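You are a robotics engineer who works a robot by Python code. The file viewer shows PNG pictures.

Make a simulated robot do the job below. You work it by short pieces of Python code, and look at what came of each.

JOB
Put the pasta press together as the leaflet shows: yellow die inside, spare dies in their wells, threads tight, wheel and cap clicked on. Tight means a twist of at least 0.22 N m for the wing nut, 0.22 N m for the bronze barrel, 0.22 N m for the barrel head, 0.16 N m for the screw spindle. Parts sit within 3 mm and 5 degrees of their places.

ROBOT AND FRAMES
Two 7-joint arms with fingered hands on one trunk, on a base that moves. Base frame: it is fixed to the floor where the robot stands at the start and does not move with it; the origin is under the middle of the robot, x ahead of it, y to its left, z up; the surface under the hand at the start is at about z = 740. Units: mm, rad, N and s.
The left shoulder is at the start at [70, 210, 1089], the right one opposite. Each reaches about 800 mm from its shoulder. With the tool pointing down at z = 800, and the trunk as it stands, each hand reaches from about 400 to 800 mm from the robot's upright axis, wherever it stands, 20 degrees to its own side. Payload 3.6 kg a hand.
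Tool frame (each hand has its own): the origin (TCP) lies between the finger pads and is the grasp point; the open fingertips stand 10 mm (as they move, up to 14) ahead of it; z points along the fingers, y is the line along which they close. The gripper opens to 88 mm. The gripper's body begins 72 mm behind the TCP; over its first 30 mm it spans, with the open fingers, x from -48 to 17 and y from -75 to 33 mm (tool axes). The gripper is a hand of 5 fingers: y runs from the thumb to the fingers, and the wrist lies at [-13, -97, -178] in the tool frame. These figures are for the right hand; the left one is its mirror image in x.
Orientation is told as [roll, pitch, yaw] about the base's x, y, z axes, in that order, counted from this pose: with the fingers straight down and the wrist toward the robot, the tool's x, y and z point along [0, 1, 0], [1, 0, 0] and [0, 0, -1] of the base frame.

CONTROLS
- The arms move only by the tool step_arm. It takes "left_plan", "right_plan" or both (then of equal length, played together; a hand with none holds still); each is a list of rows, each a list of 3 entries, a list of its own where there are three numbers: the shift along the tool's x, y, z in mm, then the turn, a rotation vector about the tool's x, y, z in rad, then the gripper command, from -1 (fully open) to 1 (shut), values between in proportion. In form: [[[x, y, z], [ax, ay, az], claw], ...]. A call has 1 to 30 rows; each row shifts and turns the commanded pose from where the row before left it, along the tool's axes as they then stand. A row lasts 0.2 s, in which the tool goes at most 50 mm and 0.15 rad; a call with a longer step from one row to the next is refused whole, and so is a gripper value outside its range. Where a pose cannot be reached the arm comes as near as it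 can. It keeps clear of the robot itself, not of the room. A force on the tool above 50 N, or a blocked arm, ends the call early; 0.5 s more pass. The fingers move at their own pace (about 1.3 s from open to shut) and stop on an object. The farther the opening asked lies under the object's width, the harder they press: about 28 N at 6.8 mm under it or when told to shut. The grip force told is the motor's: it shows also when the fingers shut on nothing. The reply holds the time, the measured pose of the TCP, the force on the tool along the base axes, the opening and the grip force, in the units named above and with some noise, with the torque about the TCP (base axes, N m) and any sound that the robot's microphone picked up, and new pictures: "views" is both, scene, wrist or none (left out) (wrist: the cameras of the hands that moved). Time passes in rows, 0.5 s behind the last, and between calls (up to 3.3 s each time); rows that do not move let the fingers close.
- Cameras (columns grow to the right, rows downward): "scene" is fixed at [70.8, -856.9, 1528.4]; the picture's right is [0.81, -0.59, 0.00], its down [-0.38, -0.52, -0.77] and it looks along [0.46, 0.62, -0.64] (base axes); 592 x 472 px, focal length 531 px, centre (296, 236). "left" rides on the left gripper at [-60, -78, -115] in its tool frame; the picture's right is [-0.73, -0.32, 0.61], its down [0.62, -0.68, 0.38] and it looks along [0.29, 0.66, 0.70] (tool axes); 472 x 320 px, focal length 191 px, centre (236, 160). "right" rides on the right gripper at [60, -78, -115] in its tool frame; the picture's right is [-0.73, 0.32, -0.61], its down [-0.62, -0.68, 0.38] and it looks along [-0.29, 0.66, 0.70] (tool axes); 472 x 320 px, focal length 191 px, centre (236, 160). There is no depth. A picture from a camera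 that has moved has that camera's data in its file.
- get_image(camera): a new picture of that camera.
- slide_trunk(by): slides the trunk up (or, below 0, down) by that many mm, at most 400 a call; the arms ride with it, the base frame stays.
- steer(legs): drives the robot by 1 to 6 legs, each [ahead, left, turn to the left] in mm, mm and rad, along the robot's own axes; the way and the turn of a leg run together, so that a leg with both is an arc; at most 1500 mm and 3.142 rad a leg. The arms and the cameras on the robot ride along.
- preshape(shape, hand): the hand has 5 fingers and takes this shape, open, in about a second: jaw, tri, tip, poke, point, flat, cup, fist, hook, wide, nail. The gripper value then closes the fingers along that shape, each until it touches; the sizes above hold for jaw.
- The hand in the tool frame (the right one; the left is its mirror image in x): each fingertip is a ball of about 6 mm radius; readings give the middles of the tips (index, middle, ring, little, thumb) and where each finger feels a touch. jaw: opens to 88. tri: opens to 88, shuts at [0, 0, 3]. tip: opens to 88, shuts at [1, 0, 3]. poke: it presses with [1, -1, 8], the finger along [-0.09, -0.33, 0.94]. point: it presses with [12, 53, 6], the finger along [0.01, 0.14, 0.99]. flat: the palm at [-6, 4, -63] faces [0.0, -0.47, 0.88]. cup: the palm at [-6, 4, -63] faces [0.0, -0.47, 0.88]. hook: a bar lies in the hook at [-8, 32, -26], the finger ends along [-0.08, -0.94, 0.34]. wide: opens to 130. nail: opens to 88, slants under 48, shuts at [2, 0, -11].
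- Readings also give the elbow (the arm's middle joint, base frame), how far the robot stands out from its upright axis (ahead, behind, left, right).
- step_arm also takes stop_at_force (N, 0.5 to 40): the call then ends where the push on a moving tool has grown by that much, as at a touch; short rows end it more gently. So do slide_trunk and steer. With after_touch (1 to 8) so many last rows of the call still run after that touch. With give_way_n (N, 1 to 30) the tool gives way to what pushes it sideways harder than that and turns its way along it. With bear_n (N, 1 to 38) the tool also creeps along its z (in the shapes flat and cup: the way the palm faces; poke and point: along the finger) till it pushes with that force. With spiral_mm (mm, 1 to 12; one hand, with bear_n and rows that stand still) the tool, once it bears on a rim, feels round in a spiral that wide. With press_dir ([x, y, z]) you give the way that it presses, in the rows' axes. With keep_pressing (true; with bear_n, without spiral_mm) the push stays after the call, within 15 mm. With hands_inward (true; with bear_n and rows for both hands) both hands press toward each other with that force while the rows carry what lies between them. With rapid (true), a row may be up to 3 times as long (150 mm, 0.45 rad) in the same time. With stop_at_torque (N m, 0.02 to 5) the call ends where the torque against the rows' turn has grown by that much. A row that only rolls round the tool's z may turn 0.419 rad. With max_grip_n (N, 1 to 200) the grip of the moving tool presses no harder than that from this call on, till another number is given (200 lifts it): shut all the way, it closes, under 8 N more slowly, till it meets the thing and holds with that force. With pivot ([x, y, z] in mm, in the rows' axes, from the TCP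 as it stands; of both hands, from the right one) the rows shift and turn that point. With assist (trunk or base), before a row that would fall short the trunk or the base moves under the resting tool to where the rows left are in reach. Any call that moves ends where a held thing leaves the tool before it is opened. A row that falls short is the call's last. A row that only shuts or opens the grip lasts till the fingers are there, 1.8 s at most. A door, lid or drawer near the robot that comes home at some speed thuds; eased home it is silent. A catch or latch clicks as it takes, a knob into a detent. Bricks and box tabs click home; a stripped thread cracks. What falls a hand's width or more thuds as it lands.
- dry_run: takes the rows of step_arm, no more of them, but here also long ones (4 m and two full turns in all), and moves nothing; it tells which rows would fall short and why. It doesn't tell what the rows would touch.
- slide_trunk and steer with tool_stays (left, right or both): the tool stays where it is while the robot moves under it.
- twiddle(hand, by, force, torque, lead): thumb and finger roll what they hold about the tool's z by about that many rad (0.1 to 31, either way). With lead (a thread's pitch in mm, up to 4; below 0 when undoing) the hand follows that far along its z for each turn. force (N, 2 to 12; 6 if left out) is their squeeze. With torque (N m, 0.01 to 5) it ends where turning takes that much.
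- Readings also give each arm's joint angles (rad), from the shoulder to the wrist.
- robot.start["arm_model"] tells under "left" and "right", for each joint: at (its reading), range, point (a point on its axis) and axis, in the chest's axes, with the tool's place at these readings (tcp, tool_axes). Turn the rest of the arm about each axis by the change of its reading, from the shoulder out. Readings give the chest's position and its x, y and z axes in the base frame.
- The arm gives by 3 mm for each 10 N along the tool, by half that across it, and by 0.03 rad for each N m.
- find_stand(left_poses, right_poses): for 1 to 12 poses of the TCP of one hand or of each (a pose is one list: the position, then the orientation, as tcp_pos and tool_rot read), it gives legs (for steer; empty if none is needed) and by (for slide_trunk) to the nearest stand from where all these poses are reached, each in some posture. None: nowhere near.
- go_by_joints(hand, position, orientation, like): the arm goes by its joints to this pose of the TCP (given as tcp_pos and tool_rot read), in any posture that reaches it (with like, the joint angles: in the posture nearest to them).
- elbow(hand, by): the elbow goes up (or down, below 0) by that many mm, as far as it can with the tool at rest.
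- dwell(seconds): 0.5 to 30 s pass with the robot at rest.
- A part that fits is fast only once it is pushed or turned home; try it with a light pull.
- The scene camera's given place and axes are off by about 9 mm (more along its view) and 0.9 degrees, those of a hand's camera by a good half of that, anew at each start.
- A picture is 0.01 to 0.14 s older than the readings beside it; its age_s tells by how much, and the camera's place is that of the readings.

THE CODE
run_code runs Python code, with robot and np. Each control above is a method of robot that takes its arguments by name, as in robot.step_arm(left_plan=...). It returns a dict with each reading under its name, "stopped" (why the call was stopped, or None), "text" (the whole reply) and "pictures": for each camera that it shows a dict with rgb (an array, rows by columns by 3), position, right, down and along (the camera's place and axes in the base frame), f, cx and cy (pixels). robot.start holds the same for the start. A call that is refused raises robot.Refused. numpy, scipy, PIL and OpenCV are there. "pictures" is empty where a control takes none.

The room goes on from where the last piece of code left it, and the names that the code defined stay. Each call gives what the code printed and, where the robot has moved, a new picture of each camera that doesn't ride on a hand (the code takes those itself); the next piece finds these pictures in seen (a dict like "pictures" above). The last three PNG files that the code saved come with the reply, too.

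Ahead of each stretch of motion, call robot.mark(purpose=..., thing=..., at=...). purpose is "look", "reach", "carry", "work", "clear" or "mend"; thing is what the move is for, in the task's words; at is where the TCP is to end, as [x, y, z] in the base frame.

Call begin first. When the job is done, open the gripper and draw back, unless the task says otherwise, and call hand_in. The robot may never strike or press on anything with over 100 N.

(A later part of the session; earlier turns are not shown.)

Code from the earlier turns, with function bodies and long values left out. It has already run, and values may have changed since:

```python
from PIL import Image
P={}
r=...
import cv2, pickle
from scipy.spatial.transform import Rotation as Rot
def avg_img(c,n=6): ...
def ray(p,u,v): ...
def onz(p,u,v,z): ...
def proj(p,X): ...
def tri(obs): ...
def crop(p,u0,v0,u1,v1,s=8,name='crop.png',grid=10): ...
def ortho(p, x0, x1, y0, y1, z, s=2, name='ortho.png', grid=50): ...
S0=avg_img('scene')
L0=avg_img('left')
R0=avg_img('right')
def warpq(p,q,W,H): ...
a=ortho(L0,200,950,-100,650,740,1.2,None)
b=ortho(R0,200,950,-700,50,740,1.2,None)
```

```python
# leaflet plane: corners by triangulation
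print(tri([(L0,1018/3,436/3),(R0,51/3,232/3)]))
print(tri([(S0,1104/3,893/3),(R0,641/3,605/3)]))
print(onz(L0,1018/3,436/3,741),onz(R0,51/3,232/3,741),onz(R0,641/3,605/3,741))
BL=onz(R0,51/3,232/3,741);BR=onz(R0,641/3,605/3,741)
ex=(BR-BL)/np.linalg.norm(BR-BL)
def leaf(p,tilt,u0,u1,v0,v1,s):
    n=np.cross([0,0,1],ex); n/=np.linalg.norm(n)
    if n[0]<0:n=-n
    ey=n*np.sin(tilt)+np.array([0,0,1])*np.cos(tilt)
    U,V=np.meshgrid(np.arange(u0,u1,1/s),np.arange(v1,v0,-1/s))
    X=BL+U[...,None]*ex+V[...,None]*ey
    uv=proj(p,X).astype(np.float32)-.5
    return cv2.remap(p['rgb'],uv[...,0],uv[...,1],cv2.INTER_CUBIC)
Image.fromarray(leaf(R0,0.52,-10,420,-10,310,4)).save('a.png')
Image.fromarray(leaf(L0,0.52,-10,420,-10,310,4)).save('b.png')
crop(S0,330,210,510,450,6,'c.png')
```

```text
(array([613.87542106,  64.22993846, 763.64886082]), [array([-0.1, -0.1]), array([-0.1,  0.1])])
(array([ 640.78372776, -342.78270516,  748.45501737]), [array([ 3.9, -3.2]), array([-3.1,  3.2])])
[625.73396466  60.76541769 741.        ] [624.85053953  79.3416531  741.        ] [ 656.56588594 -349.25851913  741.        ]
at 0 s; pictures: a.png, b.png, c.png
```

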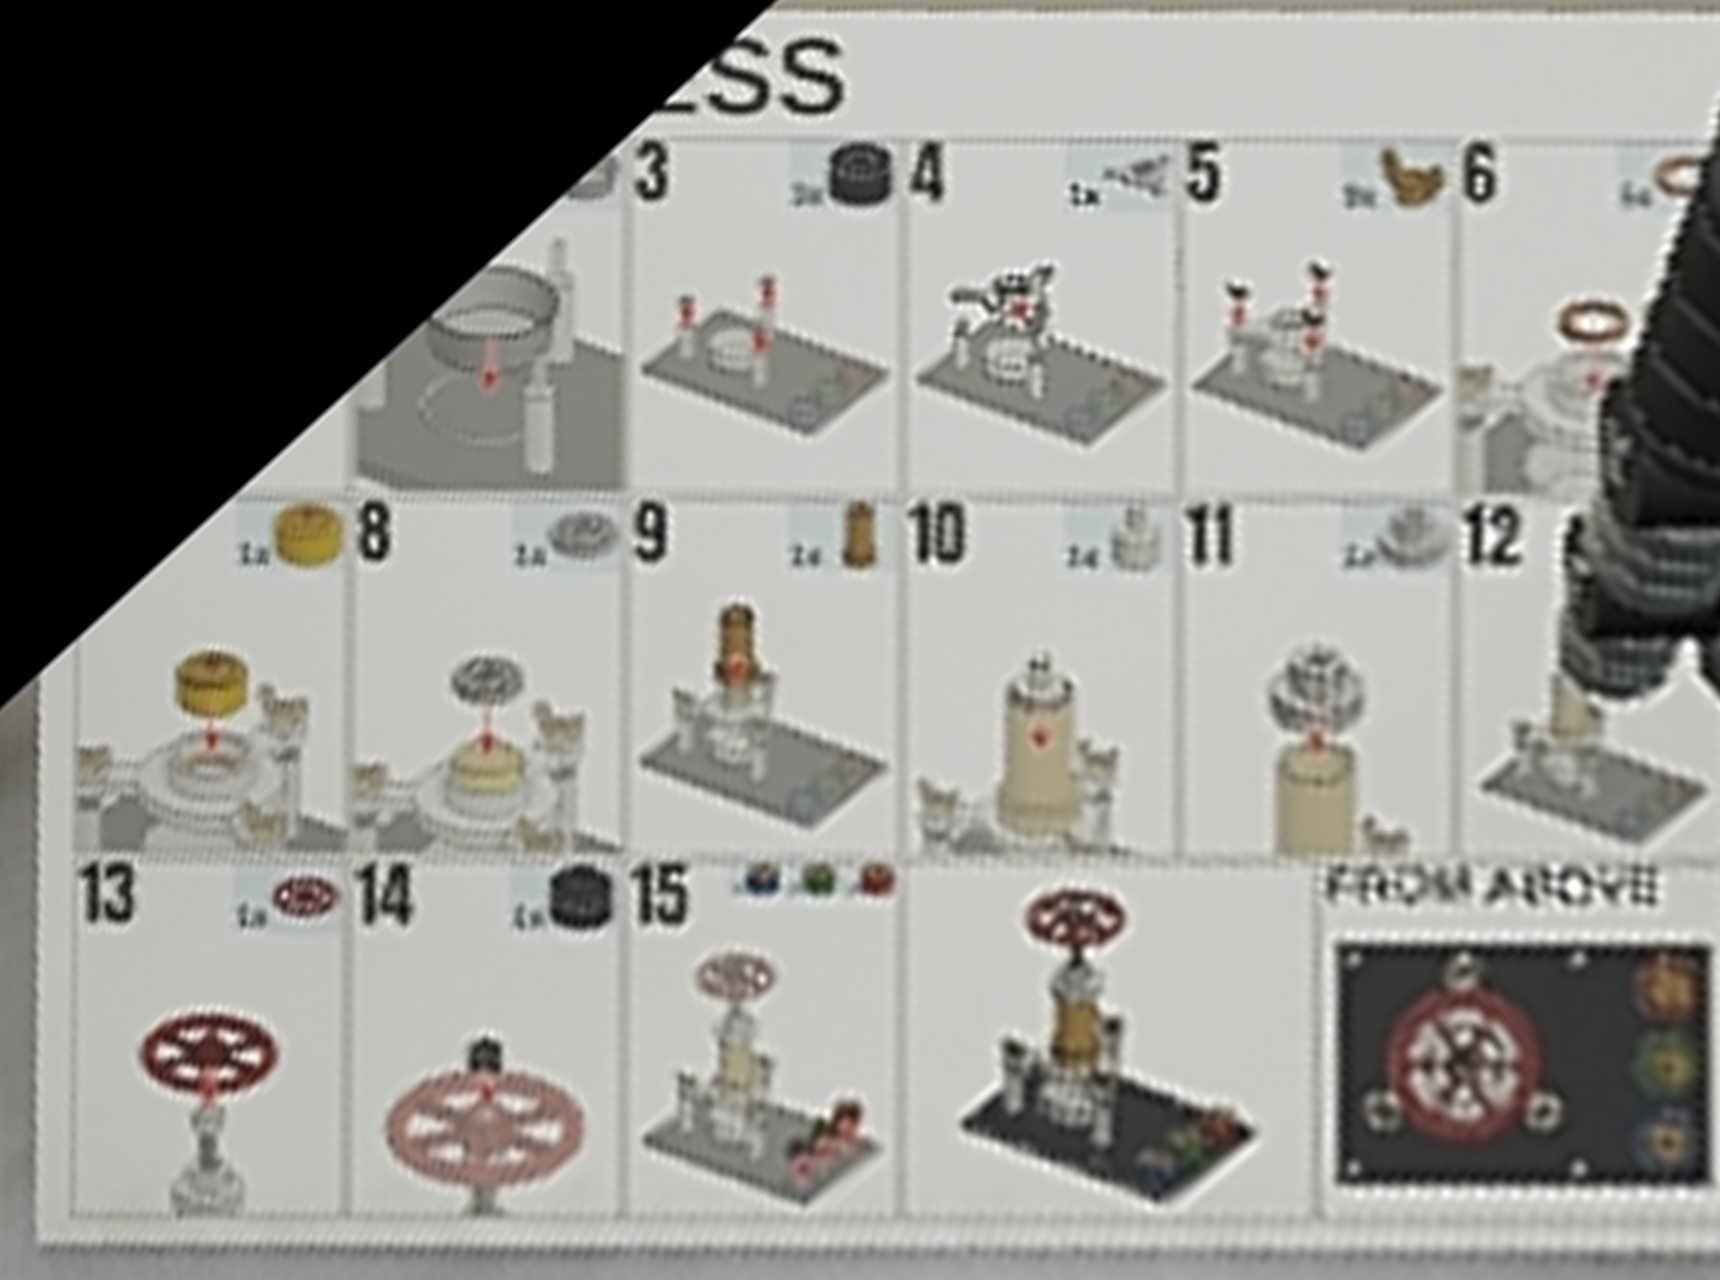

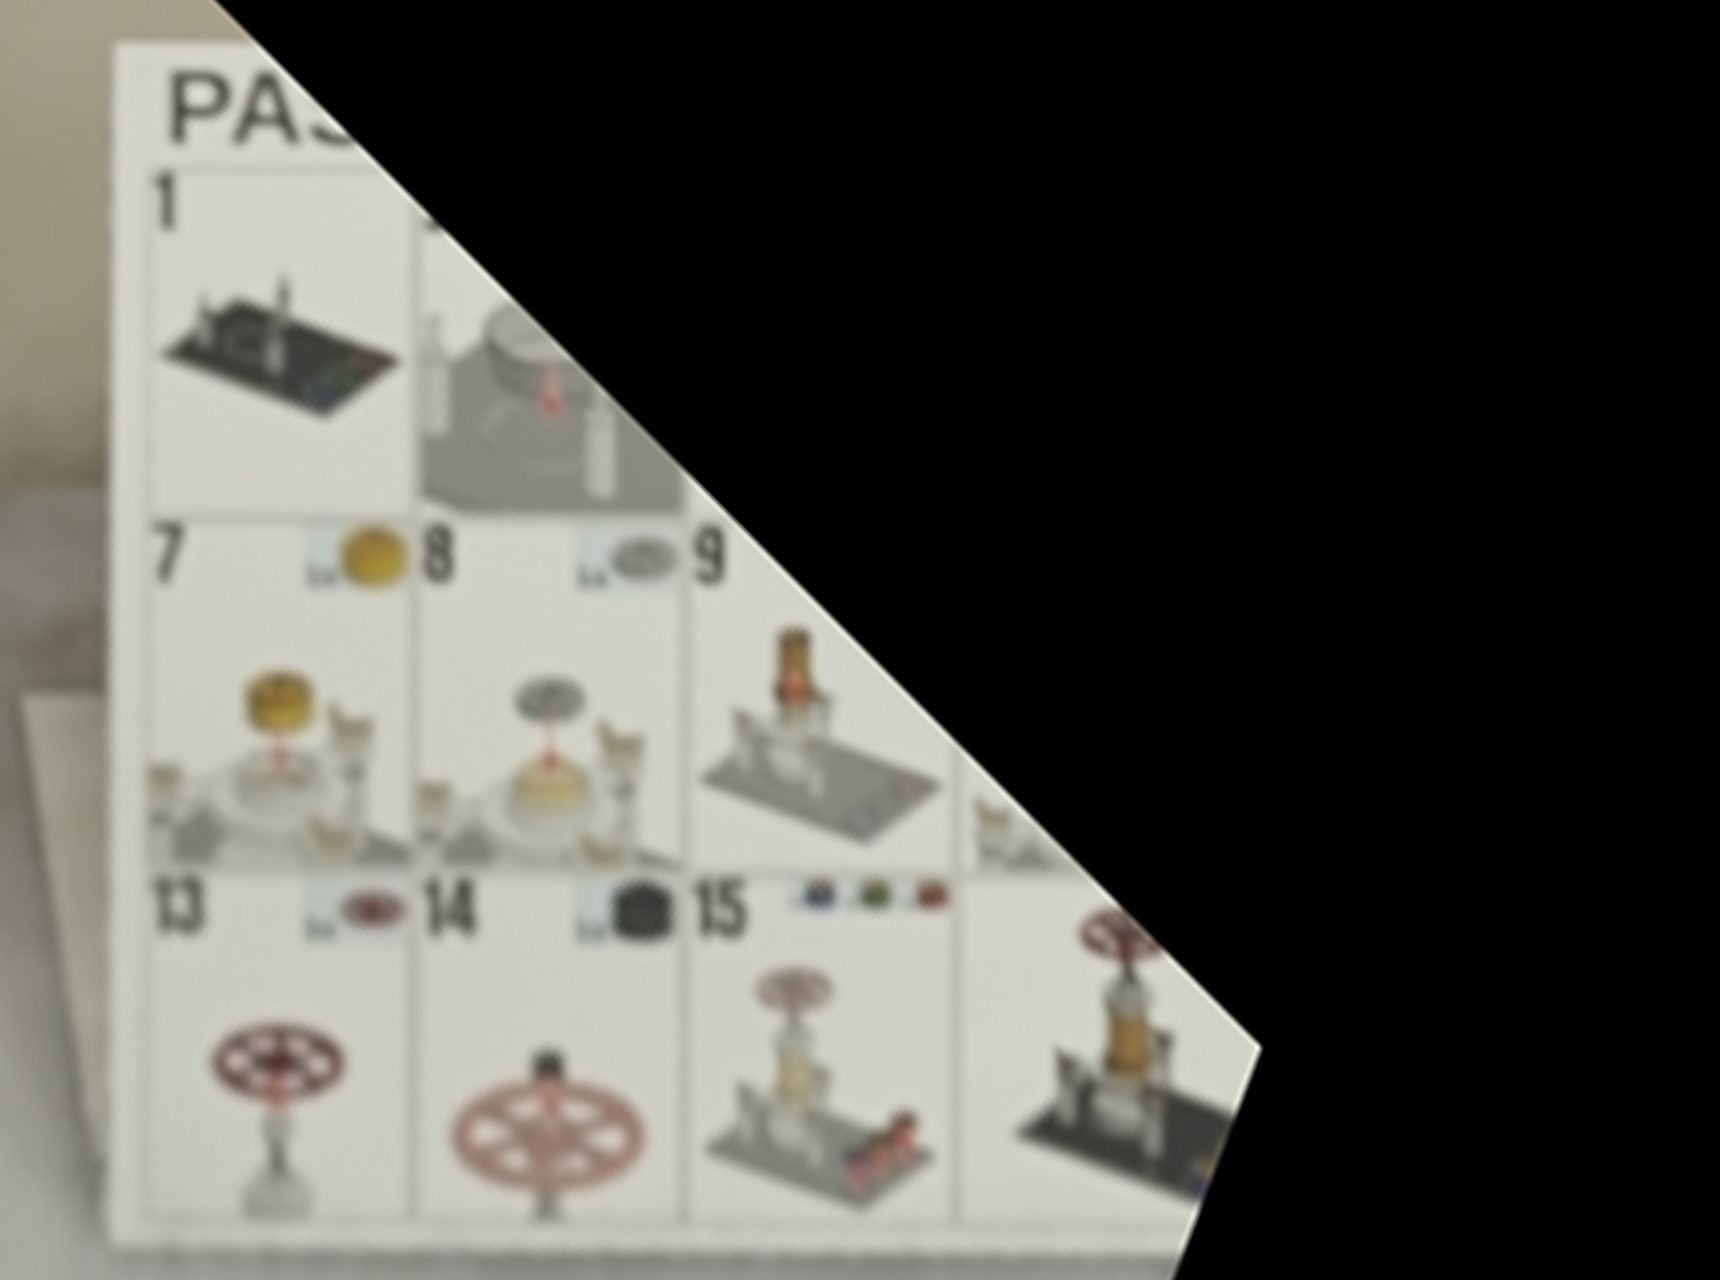

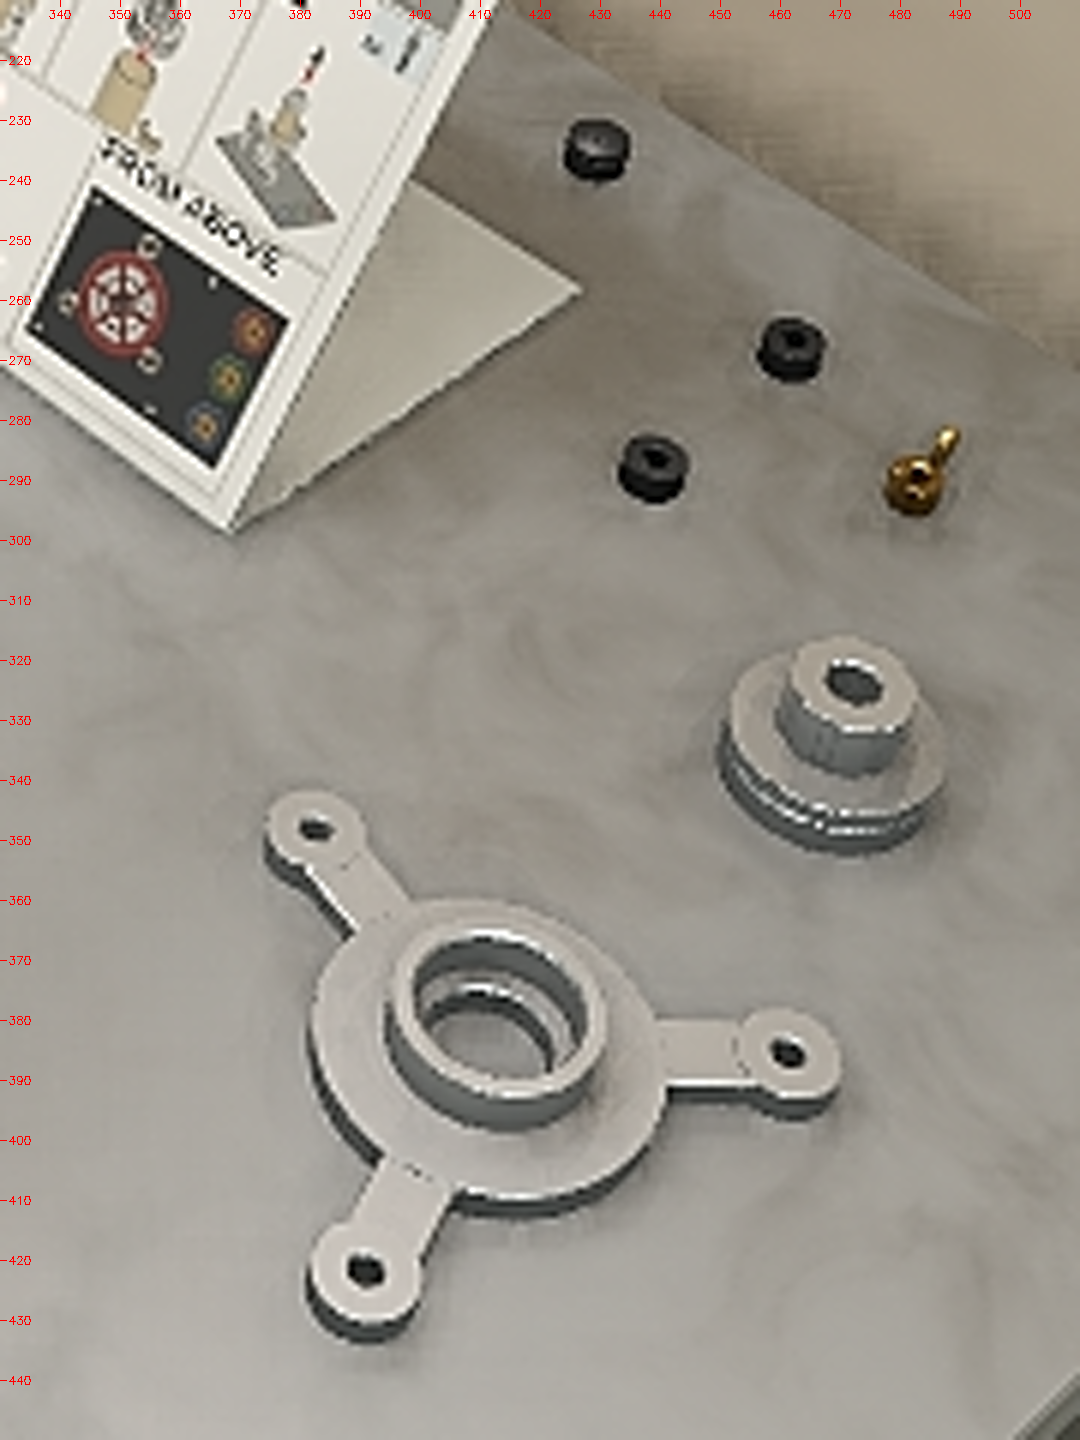

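```python
from scipy.optimize import least_squares
np.set_printoptions(precision=2,suppress=True,linewidth=160)
AM=robot.start['arm_model']
RT0=np.array([[0,1,0],[1,0,0],[0,0,-1.]]).T
def Rof(rpy): return Rot.from_euler('xyz',rpy).as_matrix()@RT0
def rpyof(R): return Rot.from_matrix(R@RT0.T).as_euler('xyz')
def Ryaw(y,pitch=0,roll=0): return Rof([roll,pitch,y])
def rotm(a,t):
    a=np.asarray(a,float);a=a/np.linalg.norm(a);K=np.array([[0,-a[2],a[1]],[a[2],0,-a[0]],[-a[1],a[0],0]])
    return np.eye(3)+np.sin(t)*K+(1-np.cos(t))*K@K
def fk(h,q,full=False):
    m=AM[h];R=np.eye(3);t=np.zeros(3);pts=[];axs=[]
    for i in range(7):
        a=np.array(m['axis'][i]);c=np.array(m['point'][i])
        pts.append(R@c+t);axs.append(R@a)
        Ri=rotm(a,q[i]-m['at'][i]); t=R@(c-Ri@c)+t; R=R@Ri
    p=R@np.array(m['tcp'])+t; Rt=R@np.array(m['tool_axes']).T
    return (p,Rt,np.array(pts),np.array(axs)) if full else (p,Rt)
def ik(h,p,R,q0,it=60):
    lo,hi=np.array(AM[h]['range']).T; q=np.array(q0,float); mid=(lo+hi)/2
    for k in range(it):
        pp,Rt,pts,axs=fk(h,q,True)
        e=np.r_[(p-pp)/300,Rot.from_matrix(R@Rt.T).as_rotvec()]
        if np.linalg.norm(e)<3e-4 and k>8:break
        J=np.vstack([np.cross(axs,pp-pts).T/300,axs.T])
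        x=(q-mid)/((hi-lo)/2); W=1/(1+30*np.abs(x)**12)
        Jp=(W[:,None]*J.T)@np.linalg.inv((J*W)@J.T+1e-3*np.eye(6))
        dq=Jp@e+(np.eye(7)-Jp@J)@(-0.15*x**7)*(k<it-15)
        n=np.abs(dq).max()
        if n>0.3:dq*=0.3/n
        q=np.clip(q+dq,lo,hi)
    return q,np.linalg.norm(e[:3])*300,np.linalg.norm(e[3:])
def ikw(h,p,R,stand,q0=None):
    x,y,th,z=stand; Rb=rotm([0,0,1],th)
    if q0 is None:q0=AM[h]['at']
    return ik(h,Rb.T@(np.array(p,float)-[x,y,z]),Rb.T@R,q0)
def yawrange(h,p,stand,y0=0,step=0.2):
    q,e1,e2=ikw(h,p,Ryaw(y0),stand)
    if e1>2 or e2>.02:return None
    out=[]
    for s in(-1,1):
        y=y0;qq=q
        while abs(y-y0)<4:
            q2,e1,e2=ikw(h,p,Ryaw(y+s*step),stand,qq)
            if e1>2 or e2>.02:break
            y+=s*step;qq=q2
        out.append(round(y,1))
    return out
for stand in [(0,0,0,1089),(0,0,0,1250),(100,0,0,1089),(100,0,0,1250)]:
    print(stand)
    for p in [(462,-45,770),(547,-45,850),(419,29,850),(419,-119,850),(462,-45,980),(462,-45,1080)]:
        print('  ',p,yawrange('left',p,stand,-0.5),yawrange('right',p,stand,0.5))
```

```text
(0, 0, 0, 1089)
   (462, -45, 770) [-2.9, 1.3] [-1.9, 3.1]
   (547, -45, 850) [-2.1, 1.1] [-1.5, 2.3]
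   (419, 29, 850) [-3.3, 1.9] [-1.7, 3.1]
   (419, -119, 850) [-2.9, 0.7] [-1.7, 3.9]
   (462, -45, 980) [-2.5, 1.1] [-1.5, 2.5]
   (462, -45, 1080) [-2.1, 0.9] [-1.1, 2.1]
(0, 0, 0, 1250)
   (462, -45, 770) [-2.3, 1.1] [-1.9, 2.7]
   (547, -45, 850) [-1.9, 1.1] [-1.5, 2.1]
   (419, 29, 850) [-4.1, 1.3] [-1.5, 3.3]
   (419, -119, 850) [-2.9, 0.5] [-1.1, 4.3]
   (462, -45, 980) [-2.7, 1.3] [-1.9, 2.9]
   (462, -45, 1080) [-2.5, 1.3] [-1.7, 2.7]
(100, 0, 0, 1089)
   (462, -45, 770) [-4.5, 1.1] [-0.7, 4.5]
   (547, -45, 850) [-2.9, 1.3] [-1.9, 2.9]
   (419, 29, 850) None [-1.1, 4.5]
   (419, -119, 850) [-3.5, 0.3] None
   (462, -45, 980) [-2.9, 1.3] [-1.9, 2.9]
   (462, -45, 1080) [-2.5, 1.1] [-1.3, 2.5]
(100, 0, 0, 1250)
   (462, -45, 770) [-3.9, 1.1] [-0.9, 4.5]
   (547, -45, 850) [-2.9, 1.3] [-1.7, 3.9]
   (419, 29, 850) [-4.5, 0.3] [-0.5, 4.5]
   (419, -119, 850) [-3.5, 0.1] [-0.9, 4.5]
   (462, -45, 980) [-4.3, 1.3] [-1.7, 4.5]
   (462, -45, 1080) [-3.1, 1.5] [-2.1, 3.9]
at 0 s; pictures: none, as the robot has not moved
```

```python
ST={'r':robot.start}
def pose(h):
    r=ST['r']; return np.array(r[h+'_tcp_pos'],float),Rof(r[h+'_tool_rot'])
def rows_between(p0,R0,poses,grips):
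    rows=[];p,R=p0,R0
    for (p1,R1),g in zip(poses,grips):
        rows.append([[float(x) for x in R.T@(p1-p)],[float(x) for x in Rot.from_matrix(R.T@R1).as_rotvec()],float(g)]);p,R=p1,R1
    return rows
def dry(h,wps):
    p,R=pose(h); rows=rows_between(p,R,[(np.array(a,float),b) for a,b in wps],[-1]*len(wps))
    return robot.dry_run(**{h+'_plan':rows})
for P_ in [[853,-400,750,0,0,0],[950,-200,750,0,0,0],[1050,-200,750,0,0,0],[883,-280,750,0,0,1.0]]:
    try: print(P_,robot.find_stand(right_poses=[P_])['text'])
    except Exception as e: print(P_,e)
r=dry('left',[((400,150,900),Ryaw(-1.5)),((350,0,800),Ryaw(-2)),((300,0,740),Ryaw(-2.3)),((250,0,740),Ryaw(-2.6)),((200,0,740),Ryaw(-2.8)),((150,0,740),Ryaw(-3)),((100,0,740),Ryaw(-3)),((50,0,740),Ryaw(-3))]);print(r)
for z in (0,150,250,350): print(z,onz(S0,95,383,z),onz(S0,130,410,z),onz(S0,155,468,z),onz(S0,2,420,z),onz(S0,10,450,z))
```

```text
[853, -400, 750, 0, 0, 0] legs: [[300.0, 0.0, 0.0]]
by: 0.0
[950, -200, 750, 0, 0, 0] legs: [[300.0, 0.0, 0.0], [0.0, 0.0, 0.262]]
by: 0.0
[1050, -200, 750, 0, 0, 0] legs: [[300.0, 0.0, 0.0], [0.0, 0.0, 0.262]]
by: 0.0
[883, -280, 750, 0, 0, 1.0] legs: [[300.0, -75.0, 0.0], [0.0, 0.0, 0.262]]
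by: 0.0
{'stopped': None, 'text': "left hand would fall short: row 8 (row 8: the arm would meet the robot's body; short by 25.0 mm and 0.0 rad; the last pose is in reach with the trunk moved by 50.0 mm; with assist the robot looks for a place from which the rows are in reach)\nleft fingertips at the last pose, as now bent (base frame): [[0.0, -1.0, 737.0], [1.0, -15.0, 736.0], [3.0, -29.0, 740.0], [7.0, -42.0, 756.0], [99.0, 8.0, 739.0]]", 'left hand would fall short': "row 8 (row 8: the arm would meet the robot's body; short by 25.0 mm and 0.0 rad; the last pose is in reach with the trunk moved by 50.0 mm; with assist the robot looks for a place from which the rows are in reach)", 'left fingertips at the last pose, as now bent (base frame)': [[0.0, -1.0, 737.0], [1.0, -15.0, 736.0], [3.0, -29.0, 740.0], [7.0, -42.0, 756.0], [99.0, 8.0, 739.0]], 'pictures': {}}
0 [153.19 399.34   0.  ] [207.49 232.32   0.  ] [190.18   6.64   0.  ] [-134.21  439.78    0.  ] [-139.81  319.22    0.  ]
150 [145.1  276.05 150.  ] [194.08 125.42 150.  ] [178.47 -78.11 150.  ] [-114.09  312.52  150.  ] [-119.14  203.79  150.  ]
250 [139.71 193.86 250.  ] [185.13  54.16 250.  ] [ 170.65 -134.61  250.  ] [-100.68  227.68  250.  ] [-105.36  126.84  250.  ]
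350 [134.32 111.67 350.  ] [176.19 -17.11 350.  ] [ 162.84 -191.11  350.  ] [-87.26 142.84 350.  ] [-91.58  49.89 350.  ]
at 0 s; pictures: scene
```

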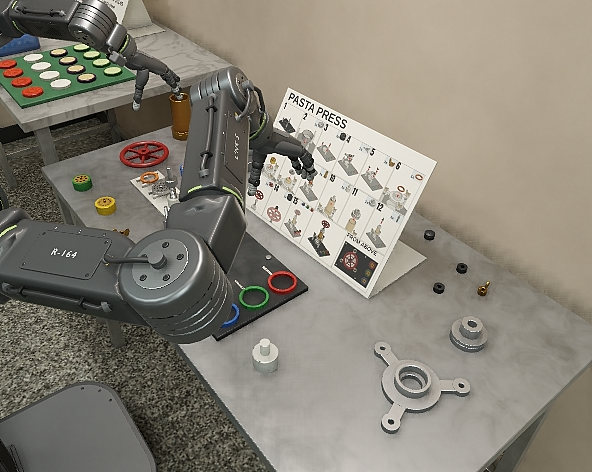

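```python
def chk(h,p,yaws,st=(140,0)):
    out=[]
    for y in yaws:
        P_=np.array(p,float)-[st[0],st[1],0]
        r=dry(h,[(P_+[0,0,120],Ryaw(y)),(P_,Ryaw(y))])
        t=r['text'].split('\n')[0]
        out.append((y,'ok' if 'short' not in t else t[t.find('row'):][:70]))
    return out
print(dry('left',[((500,200,900),Ryaw(0))])['text'])
for h,p,ys in [('left',(748,217,770),[-1.57,-1,-.5,0,.5]),('left',(760,325,750),[-.5,0,.5]),('left',(462,-45,770),[-1.57,-1,0,.52]),('left',(419,29,850),[-2.5,-1.57,-1,0,.5]),('left',(310,160,750),[-2.5,-1.57,-1,0,.5]),('left',(325,270,755),[-2.5,-1.57,-1,0,.5]),('left',(315,400,755),[-1.57,-1,0,.5,1.5]),
   ('right',(853,-400,750),[-.5,0,.5]),('right',(840,-470,750),[-.5,0,.5]),('right',(419,-119,850),[-.5,0,.8,1.57,2.5]),('right',(380,-350,780),[-.5,0,.8,1.57,2.5]),('right',(462,-45,860),[-.5,0,.8,1.57,2.5])]:
    print(h,p)
    for o in chk(h,p,ys): print('    ',o)
```

```text
every row is in reach
left fingertips at the last pose, as now bent (base frame): [[548.0, 196.0, 899.0], [549.0, 210.0, 898.0], [549.0, 224.0, 901.0], [547.0, 237.0, 917.0], [449.0, 201.0, 900.0]]
left (748, 217, 770)
     (-1.57, 'ok')
     (-1, 'ok')
     (-0.5, 'ok')
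     (0, 'ok')
     (0.5, 'ok')
left (760, 325, 750)
     (-0.5, 'ok')
     (0, 'ok')
     (0.5, 'ok')
left (462, -45, 770)
     (-1.57, 'ok')
     (-1, 'ok')
     (0, 'ok')
     (0.52, 'ok')
left (419, 29, 850)
     (-2.5, 'ok')
     (-1.57, 'row 2 (row 2: joint 4 at its end (1 is at the shoulder); short by 100.')
     (-1, 'row 1, 2 (row 1: joint 4 at its end (1 is at the shoulder); short by 1')
     (0, 'row 1, 2 (row 1: joint 4 at its end (1 is at the shoulder); short by 1')
     (0.5, 'row 2 (row 2: joint 4, 6, 7 at its end (1 is at the shoulder); short b')
left (310, 160, 750)
     (-2.5, 'row 1, 2 (row 1: joint 4 at its end (1 is at the shoulder); short by 1')
     (-1.57, 'row 1, 2 (row 1: joint 4 at its end (1 is at the shoulder); short by 2')
     (-1, 'row 1, 2 (row 1: joint 4 at its end (1 is at the shoulder); short by 2')
     (0, 'row 1, 2 (row 1: joint 4 at its end (1 is at the shoulder); short by 2')
     (0.5, 'row 1, 2 (row 1: joint 4, 6 at its end (1 is at the shoulder); short b')
left (325, 270, 755)
     (-2.5, 'row 1, 2 (row 1: joint 4, 6 at its end (1 is at the shoulder); short b')
     (-1.57, 'row 1, 2 (row 1: joint 4 at its end (1 is at the shoulder); short by 1')
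     (-1, 'row 1, 2 (row 1: joint 4 at its end (1 is at the shoulder); short by 2')
     (0, 'row 1, 2 (row 1: joint 4 at its end (1 is at the shoulder); short by 2')
     (0.5, 'row 1, 2 (row 1: joint 4, 6 at its end (1 is at the shoulder); short b')
left (315, 400, 755)
     (-1.57, 'ok')
     (-1, 'row 1 (row 1: joint 4 at its end (1 is at the shoulder); short by 231.')
     (0, 'row 1, 2 (row 1: joint 4 at its end (1 is at the shoulder); short by 2')
     (0.5, 'row 1, 2 (row 1: joint 4, 6 at its end (1 is at the shoulder); short b')
     (1.5, 'row 1, 2 (row 1: joint 4, 6 at its end (1 is at the shoulder); short b')
right (853, -400, 750)
     (-0.5, 'ok')
     (0, 'ok')
     (0.5, 'row 1, 2 (row 1: the arm is stretched; short by 16.0 mm and 0.017 rad;')
right (840, -470, 750)
     (-0.5, 'row 2 (row 2: the arm is stretched; short by 9.0 mm and 0.0 rad; the l')
     (0, 'row 2 (row 2: the arm is stretched; short by 79.0 mm and 0.0 rad; the ')
     (0.5, 'row 1, 2 (row 1: the arm is stretched; short by 35.0 mm and 0.052 rad;')
right (419, -119, 850)
     (-0.5, 'row 1, 2 (row 1: joint 4, 6 at its end (1 is at the shoulder); short b')
     (0, 'row 1, 2 (row 1: joint 4, 6 at its end (1 is at the shoulder); short b')
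     (0.8, 'row 1, 2 (row 1: joint 4 at its end (1 is at the shoulder); short by 1')
     (1.57, 'row 1, 2 (row 1: joint 4 at its end (1 is at the shoulder); short by 3')
     (2.5, 'ok')
right (380, -350, 780)
     (-0.5, 'row 1, 2 (row 1: joint 4, 6 at its end (1 is at the shoulder); short b')
     (0, 'row 1, 2 (row 1: joint 4 at its end (1 is at the shoulder); short by 1')
     (0.8, 'ok')
     (1.57, 'ok')
     (2.5, 'ok')
right (462, -45, 860)
     (-0.5, 'ok')
     (0, 'row 1, 2 (row 1: joint 4 at its end (1 is at the shoulder); short by 7')
     (0.8, 'row 1, 2 (row 1: joint 4 at its end (1 is at the shoulder); short by 5')
     (1.57, 'ok')
     (2.5, 'ok')
at 0 s; pictures: scene
```

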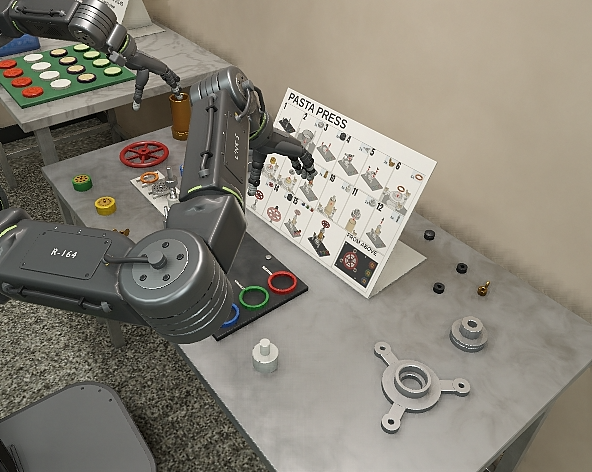

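```python
from scipy.spatial.transform import Slerp
G={'left':-1.,'right':-1.}
LOG=[]
def upd(r,show=True):
    if 'left_tcp_pos' in r or 'right_tcp_pos' in r:
        d=dict(ST['r']); d.update(r); ST['r']=d
    LOG.append({k:v for k,v in r.items() if k!='pictures'})
    return r
def rep(r,hs=('left','right'),extra=()):
    print('t',r.get('t'),'stopped:',r.get('stopped'))
    for h in hs:
        if h+'_tcp_pos' in r: print(' ',h,r[h+'_tcp_pos'],r[h+'_tool_rot'],'F',r[h+'_wrist_force'],'T',r[h+'_ft_torque'],'w',r[h+'_gripper_width'],'gf',r[h+'_grasp_force'])
    known=('stopped','text','t','pictures','trunk travel left (down, up)','robot x, y, heading','stands out','chest position','chest axes')
    for k,v in r.items():
        if k in known: continue
        kk=k.replace('left_','').replace('right_','')
        if kk in('tcp_pos','tool_rot','wrist_force','ft_torque','gripper_width','grasp_force','shape','fingertips','joint angles','elbow') and kk not in extra: continue
        print('  ',k,':',v)
def path(p0,R0,wps,v=38,w=0.12,blend=50,vend=8,acc=9):
    # wps: list of (pos,R); returns list of poses, rounded corners, eased
    Ps=[np.array(p0,float)]+[np.array(a,float) for a,b in wps]; Rs=[R0]+[b for a,b in wps]
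    n=len(Ps)-1
    ang=[np.linalg.norm(Rot.from_matrix(Rs[i].T@Rs[i+1]).as_rotvec()) for i in range(n)]
    Ls=[max(np.linalg.norm(Ps[i+1]-Ps[i]),1e-6) for i in range(n)]
    def at(t):
        i=min(int(t),n-1);f=t-i
        return Ps[i]+(Ps[i+1]-Ps[i])*f, Rs[i]@Rot.from_rotvec(Rot.from_matrix(Rs[i].T@Rs[i+1]).as_rotvec()*f).as_matrix()
    ts=np.linspace(0,n,n*120+1); dense=[]
    bl=blend if isinstance(blend,(list,tuple)) else [blend]*(n-1)
    for t in ts:
        p,R=at(t); k=int(round(t))
        if 0<k<n and bl[k-1]>0:
            a=min(.5,bl[k-1]/Ls[k-1]);b=min(.5,bl[k-1]/Ls[k])
            if k-a<=t<=k+b:
                u=.5*(t-(k-a))/a if t<=k else .5+.5*(t-k)/b
                (pa,Ra),(pb,Rb)=at(k-a),at(k+b)
                p=(1-u)**2*pa+2*u*(1-u)*Ps[k]+u*u*pb
                rv=(1-u)**2*Rot.from_matrix(Rs[k].T@Ra).as_rotvec()+u*u*Rot.from_matrix(Rs[k].T@Rb).as_rotvec()
                R=Rs[k]@Rot.from_rotvec(rv).as_matrix()
        dense.append((p,R))
    ds=[max(np.linalg.norm(dense[i+1][0]-dense[i][0]),np.linalg.norm(Rot.from_matrix(dense[i][1].T@dense[i+1][1]).as_rotvec())*v/w,1e-9) for i in range(len(dense)-1)]
    s=np.r_[0,np.cumsum(ds)];S=s[-1]
    vel=np.minimum(v,np.minimum(np.sqrt(8**2+2*acc*s),np.sqrt(vend**2+2*acc*0.7*(S-s))))
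    T=np.r_[0,np.cumsum(np.array(ds)/((vel[1:]+vel[:-1])/2))]
    return dense,T,ts
def sample(pl,N):
    dense,T,ts=pl; out=[];tt=[]
    for k in range(1,N+1):
        x=np.interp(T[-1]*k/N,T,np.arange(len(T)));i=min(int(x),len(T)-2);f=x-i
        R=dense[i][1]@Rot.from_rotvec(Rot.from_matrix(dense[i][1].T@dense[i+1][1]).as_rotvec()*f).as_matrix()
        out.append((dense[i][0]*(1-f)+dense[i+1][0]*f,R));tt.append(ts[i]*(1-f)+ts[i+1]*f)
    return out,tt
def gw(w): return float(np.clip(1-2*w/88.,-1,1))
def plan(moves,v=38,w=0.12,blend=50,vend=8,grip=None,tail=0):
    pls={h:path(*pose(h),wps,v,w,blend,vend) for h,wps in moves.items()}
    N=max(1,max(int(np.ceil(p[1][-1])) for p in pls.values())); kw={}
    for h in moves:
        ps,tt=sample(pls[h],N); gs=[G[h]]*N
        if grip and h in grip:
            g=grip[h]; g,t0=(g if isinstance(g,tuple) else (g,0))
            gs=[g if t>=t0 else G[h] for t in tt]
        rows=rows_between(*pose(h),ps,gs); rows+=[[[0,0,0],[0,0,0],gs[-1]]]*tail
        kw[h+'_plan']=rows
    return kw
def run(kw,show=True,extra=(),**opt):
    N=len(next(iter(kw.values()))); nch=int(np.ceil(N/30)); c=int(np.ceil(N/nch))
    for i in range(0,N,c):
        r=upd(robot.step_arm(**{k:v[i:i+c] for k,v in kw.items()},**opt))
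        for k,v in kw.items(): G[k[:-5]]=v[i:i+c][-1][2]
        if r['stopped']:break
    if show: print('rows',N,end=' '); rep(r,[k[:-5] for k in kw],extra)
    return r
def dryk(kw):
    N=len(next(iter(kw.values()))); k2={}
    if N>30:
        for k,rows in kw.items():
            h=k[:-5];p,R=pose(h);ps=[]
            for a,b,g in rows:
                p=p+R@np.array(a);R=R@Rot.from_rotvec(b).as_matrix();ps.append((p,R))
            idx=np.linspace(0,N-1,30).round().astype(int)
            k2[k]=rows_between(*pose(h),[ps[i] for i in idx],[rows[i][2] for i in idx])
    else:k2=kw
    t=robot.dry_run(**k2)['text']; return ('short' not in t),t
def go(h,wps,grip=None,v=38,w=0.12,blend=50,vend=8,tail=0,check=True,extra=(),**opt):
    kw=plan({h:wps},v,w,blend,vend,None if grip is None else {h:grip},tail)
    if check:
        ok,t=dryk(kw)
        if not ok: print('NOT RUN:',t); raise RuntimeError('short')
    return run(kw,extra=extra,**opt)
IM={}
def snap(h,name,n=4):
    p=avg_img(h,n); p['cam']=h
    if h!='scene': p['tcp']=pose(h)
    IM[name]=p; return p
for nm,p,c in(('S0',S0,'scene'),('L0',L0,'left'),('R0',R0,'right')):
    p['cam']=c
    if c!='scene':p['tcp']=pose(c)
    IM[nm]=p
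robot.mark(purpose='reach',thing='dish',at=[748,217,775])
r=upd(robot.steer(legs=[[60,0,0]])); print(r['text'])
snap('left','L1');snap('right','R1');snap('scene','S1')
print(IM['L1']['position'],IM['R1']['position'])
crop(IM['L1'],0,0,472,320,3,'a.png',20);crop(IM['R1'],0,0,472,320,3,'b.png',20);
```

```text
t: 1.4
left_tcp_pos: [560.9, 178.8, 1007.7]
left_tool_rot: [0.0, 0.005, -0.001]
left_wrist_force: [-0.1, 0.6, 0.0]
left_ft_torque: [-0.01, 0.03, -0.01]
left_gripper_width: 87.6
left_grasp_force: 0.0
left_shape: jaw
left_fingertips: [[-4.8, 48.7, 2.2], [9.1, 50.3, 2.9], [23.3, 50.5, -0.4], [36.6, 47.4, -16.2], [0.1, -50.3, 0.8]]
left_joint angles: [1.888, 0.963, -1.604, 2.114, 1.251, -1.412, 1.18]
left_elbow: [321.1, 444.7, 1152.1]
right_tcp_pos: [574.5, -248.0, 1027.3]
right_tool_rot: [0.001, 0.005, 0.0]
right_wrist_force: [-0.4, 0.7, -0.1]
right_ft_torque: [0.03, 0.0, 0.0]
right_gripper_width: 87.8
right_grasp_force: 0.0
right_shape: jaw
right_fingertips: [[4.9, 47.9, 2.3], [-9.0, 50.4, 2.8], [-23.0, 50.5, 0.1], [-35.5, 47.6, -16.2], [0.4, -49.8, 1.0]]
right_joint angles: [1.836, 1.114, -1.491, 2.026, 1.306, -1.412, 0.929]
right_elbow: [287.2, -472.2, 1132.8]
trunk travel left (down, up): [-625.0, 315.0]
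robot x, y, heading: [59.2, -0.2, 0.001]
stands out: [578.0, 267.0, 508.0, 540.0]
chest position: [65.7, -0.3, 1088.7]
chest axes: [[1.0, 0.0, -0.0043], [0.0, 1.0, 0.0002], [0.0043, -0.0002, 1.0]]
[ 484.8  118.9 1122.8] [ 498.  -188.9 1143.3]
at 1 s; pictures: scene, a.png, b.png
```

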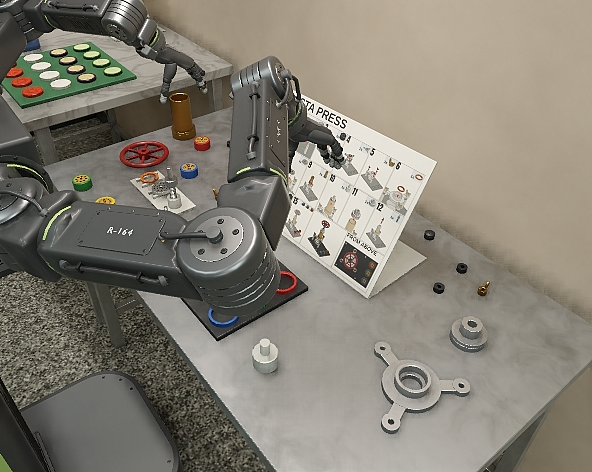

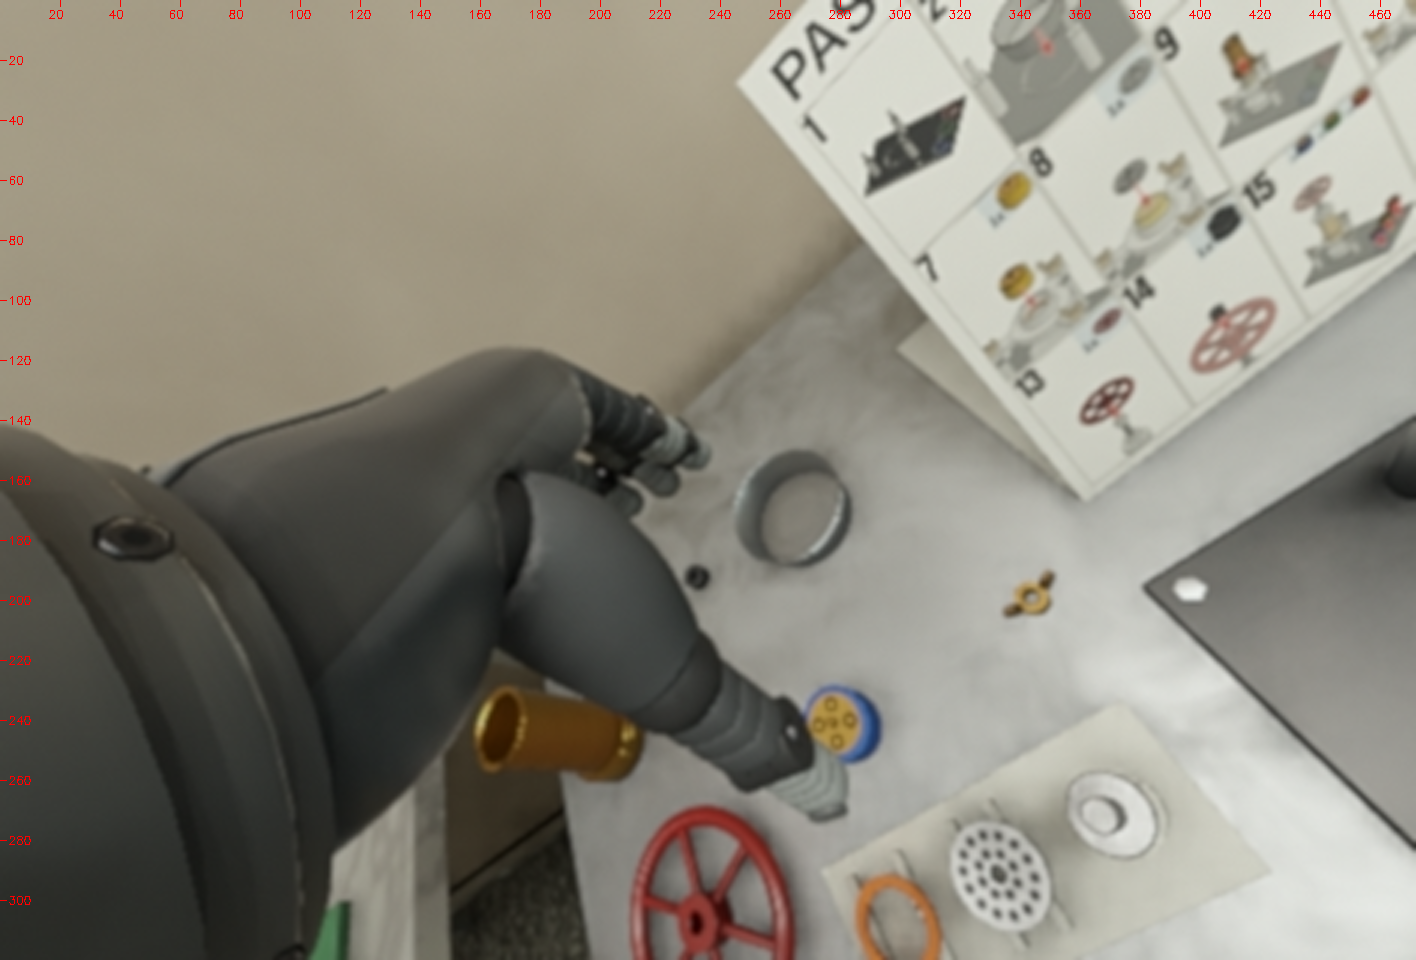

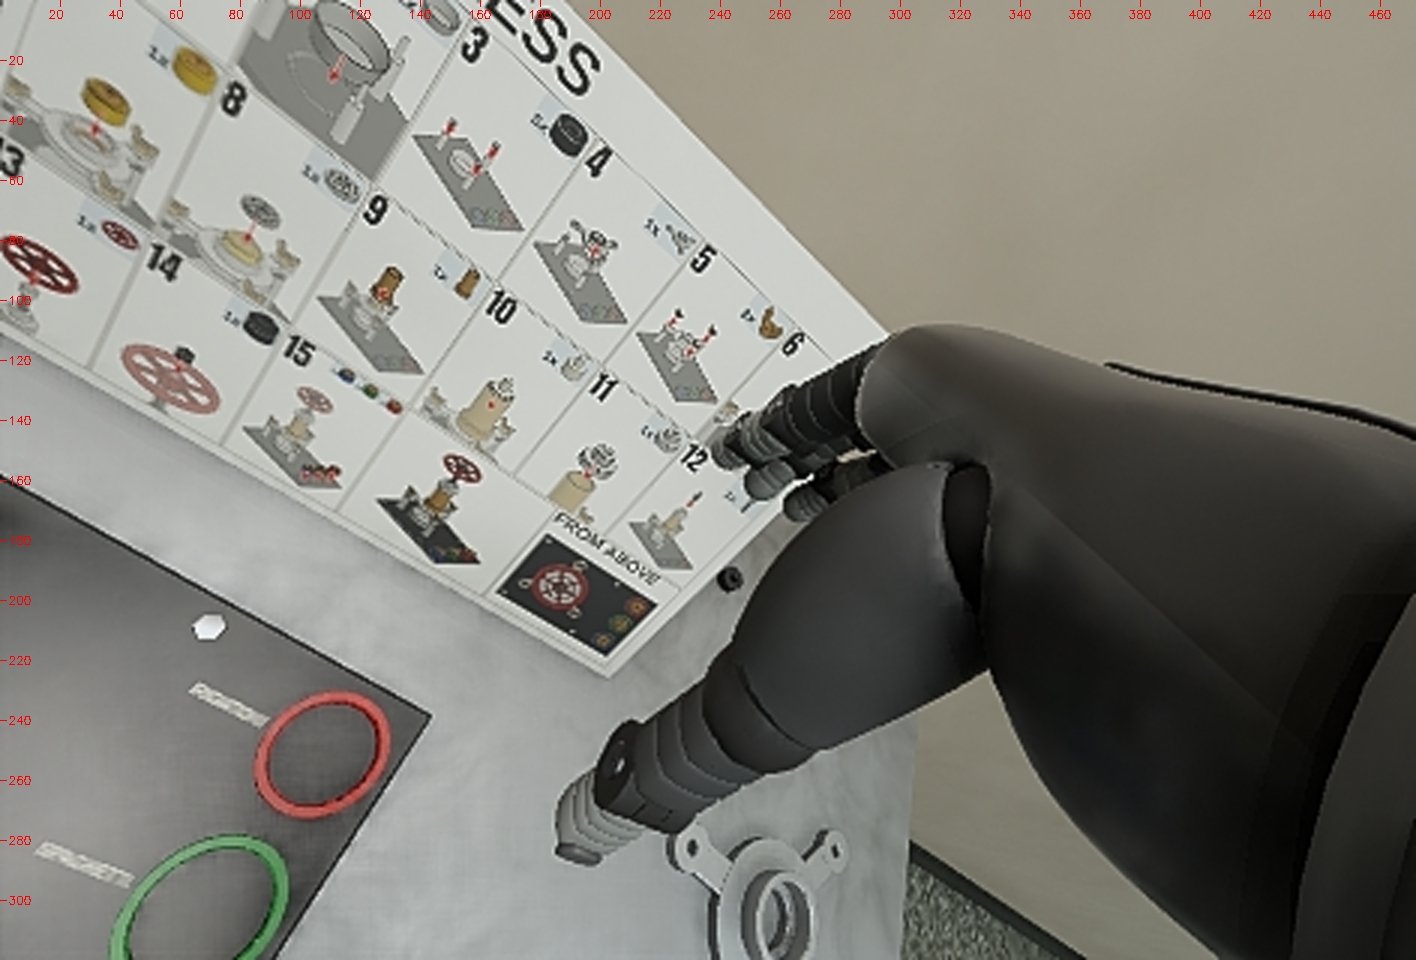

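```python
import time
t0=time.time()
for h in('left','right'):
    ps=[robot.get_image(camera=h) for i in range(12)]
    A=np.array([np.r_[p['pictures'][h]['position'],1000*p['pictures'][h]['along'],1000*p['pictures'][h]['right']] for p in ps]); print(A[:4]); print(A.mean(0),A.std(0))
print(ps[0].keys(), time.time()-t0)
```

```text
[[ 484.8  118.9 1122.8  653.4  290.5 -699.  -325.5 -725.8 -606. ]
 [ 484.8  118.9 1122.8  653.4  290.5 -699.  -325.5 -725.8 -606. ]
 [ 484.8  118.9 1122.8  653.4  290.5 -699.  -325.5 -725.8 -606. ]
 [ 484.8  118.9 1122.8  653.4  290.5 -699.  -325.5 -725.8 -606. ]]
[ 484.8  118.9 1122.8  653.4  290.5 -699.  -325.5 -725.8 -606. ] [0. 0. 0. 0. 0. 0. 0. 0. 0.]
[[ 498.  -188.9 1143.3  652.7 -289.3 -700.2  326.6 -726.5  604.5]
 [ 498.  -188.9 1143.3  652.7 -289.3 -700.2  326.6 -726.5  604.5]
 [ 498.  -188.9 1143.3  652.7 -289.3 -700.2  326.6 -726.5  604.5]
 [ 498.  -188.9 1143.3  652.7 -289.3 -700.2  326.6 -726.5  604.5]]
[ 498.  -188.9 1143.3  652.7 -289.3 -700.2  326.6 -726.5  604.5] [0. 0. 0. 0. 0. 0. 0. 0. 0.]
dict_keys(['stopped', 'text', 'taken', 'pictures']) 4.777329683303833
at 1 s; pictures: none, as the robot has not moved
```

```python
def tips_overlay(nm,h,box,s=8):
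    p=IM[nm];P_,R=p['tcp'];T=np.array(ST['r'][h+'_fingertips'])
    im=crop(p,*box,s,None)
    for t in T:
        X=P_+R@t;uv=proj(p,X);d=(X-p['position'])@p['along']
        cv2.circle(im,(int((uv[0]-box[0])*s),int((uv[1]-box[1])*s)),int(6*p['f']/d*s),(0,255,0),1)
    return im
a=tips_overlay('L1','left',(180,130,300,290),6);b=tips_overlay('R1','right',(170,130,290,290),6)
Image.fromarray(np.hstack([a,b])).save('a.png')
crop(IM['S1'],60,80,240,240,8,'b.png');
for nm in('L0','L1','R0','R1'):
    p=IM[nm];P_,R=p['tcp'];print(R.T@(p['position']-P_),1000*R.T@p['along'],1000*R.T@p['right'])
```

```text
[ -59.19  -78.94 -114.92] [288.41 658.49 695.12] [-727.21 -321.68  606.54]
[ -59.98  -76.61 -114.72] [291.15 656.6  695.73] [-726.13 -321.74  607.62]
[  61.5   -77.44 -114.67] [-289.7   658.19  694.83] [-726.1   321.78 -607.67]
[  59.22  -77.08 -115.56] [-290.    656.19  696.64] [-725.89  323.57 -606.85]
at 1 s; pictures: a.png, b.png
```

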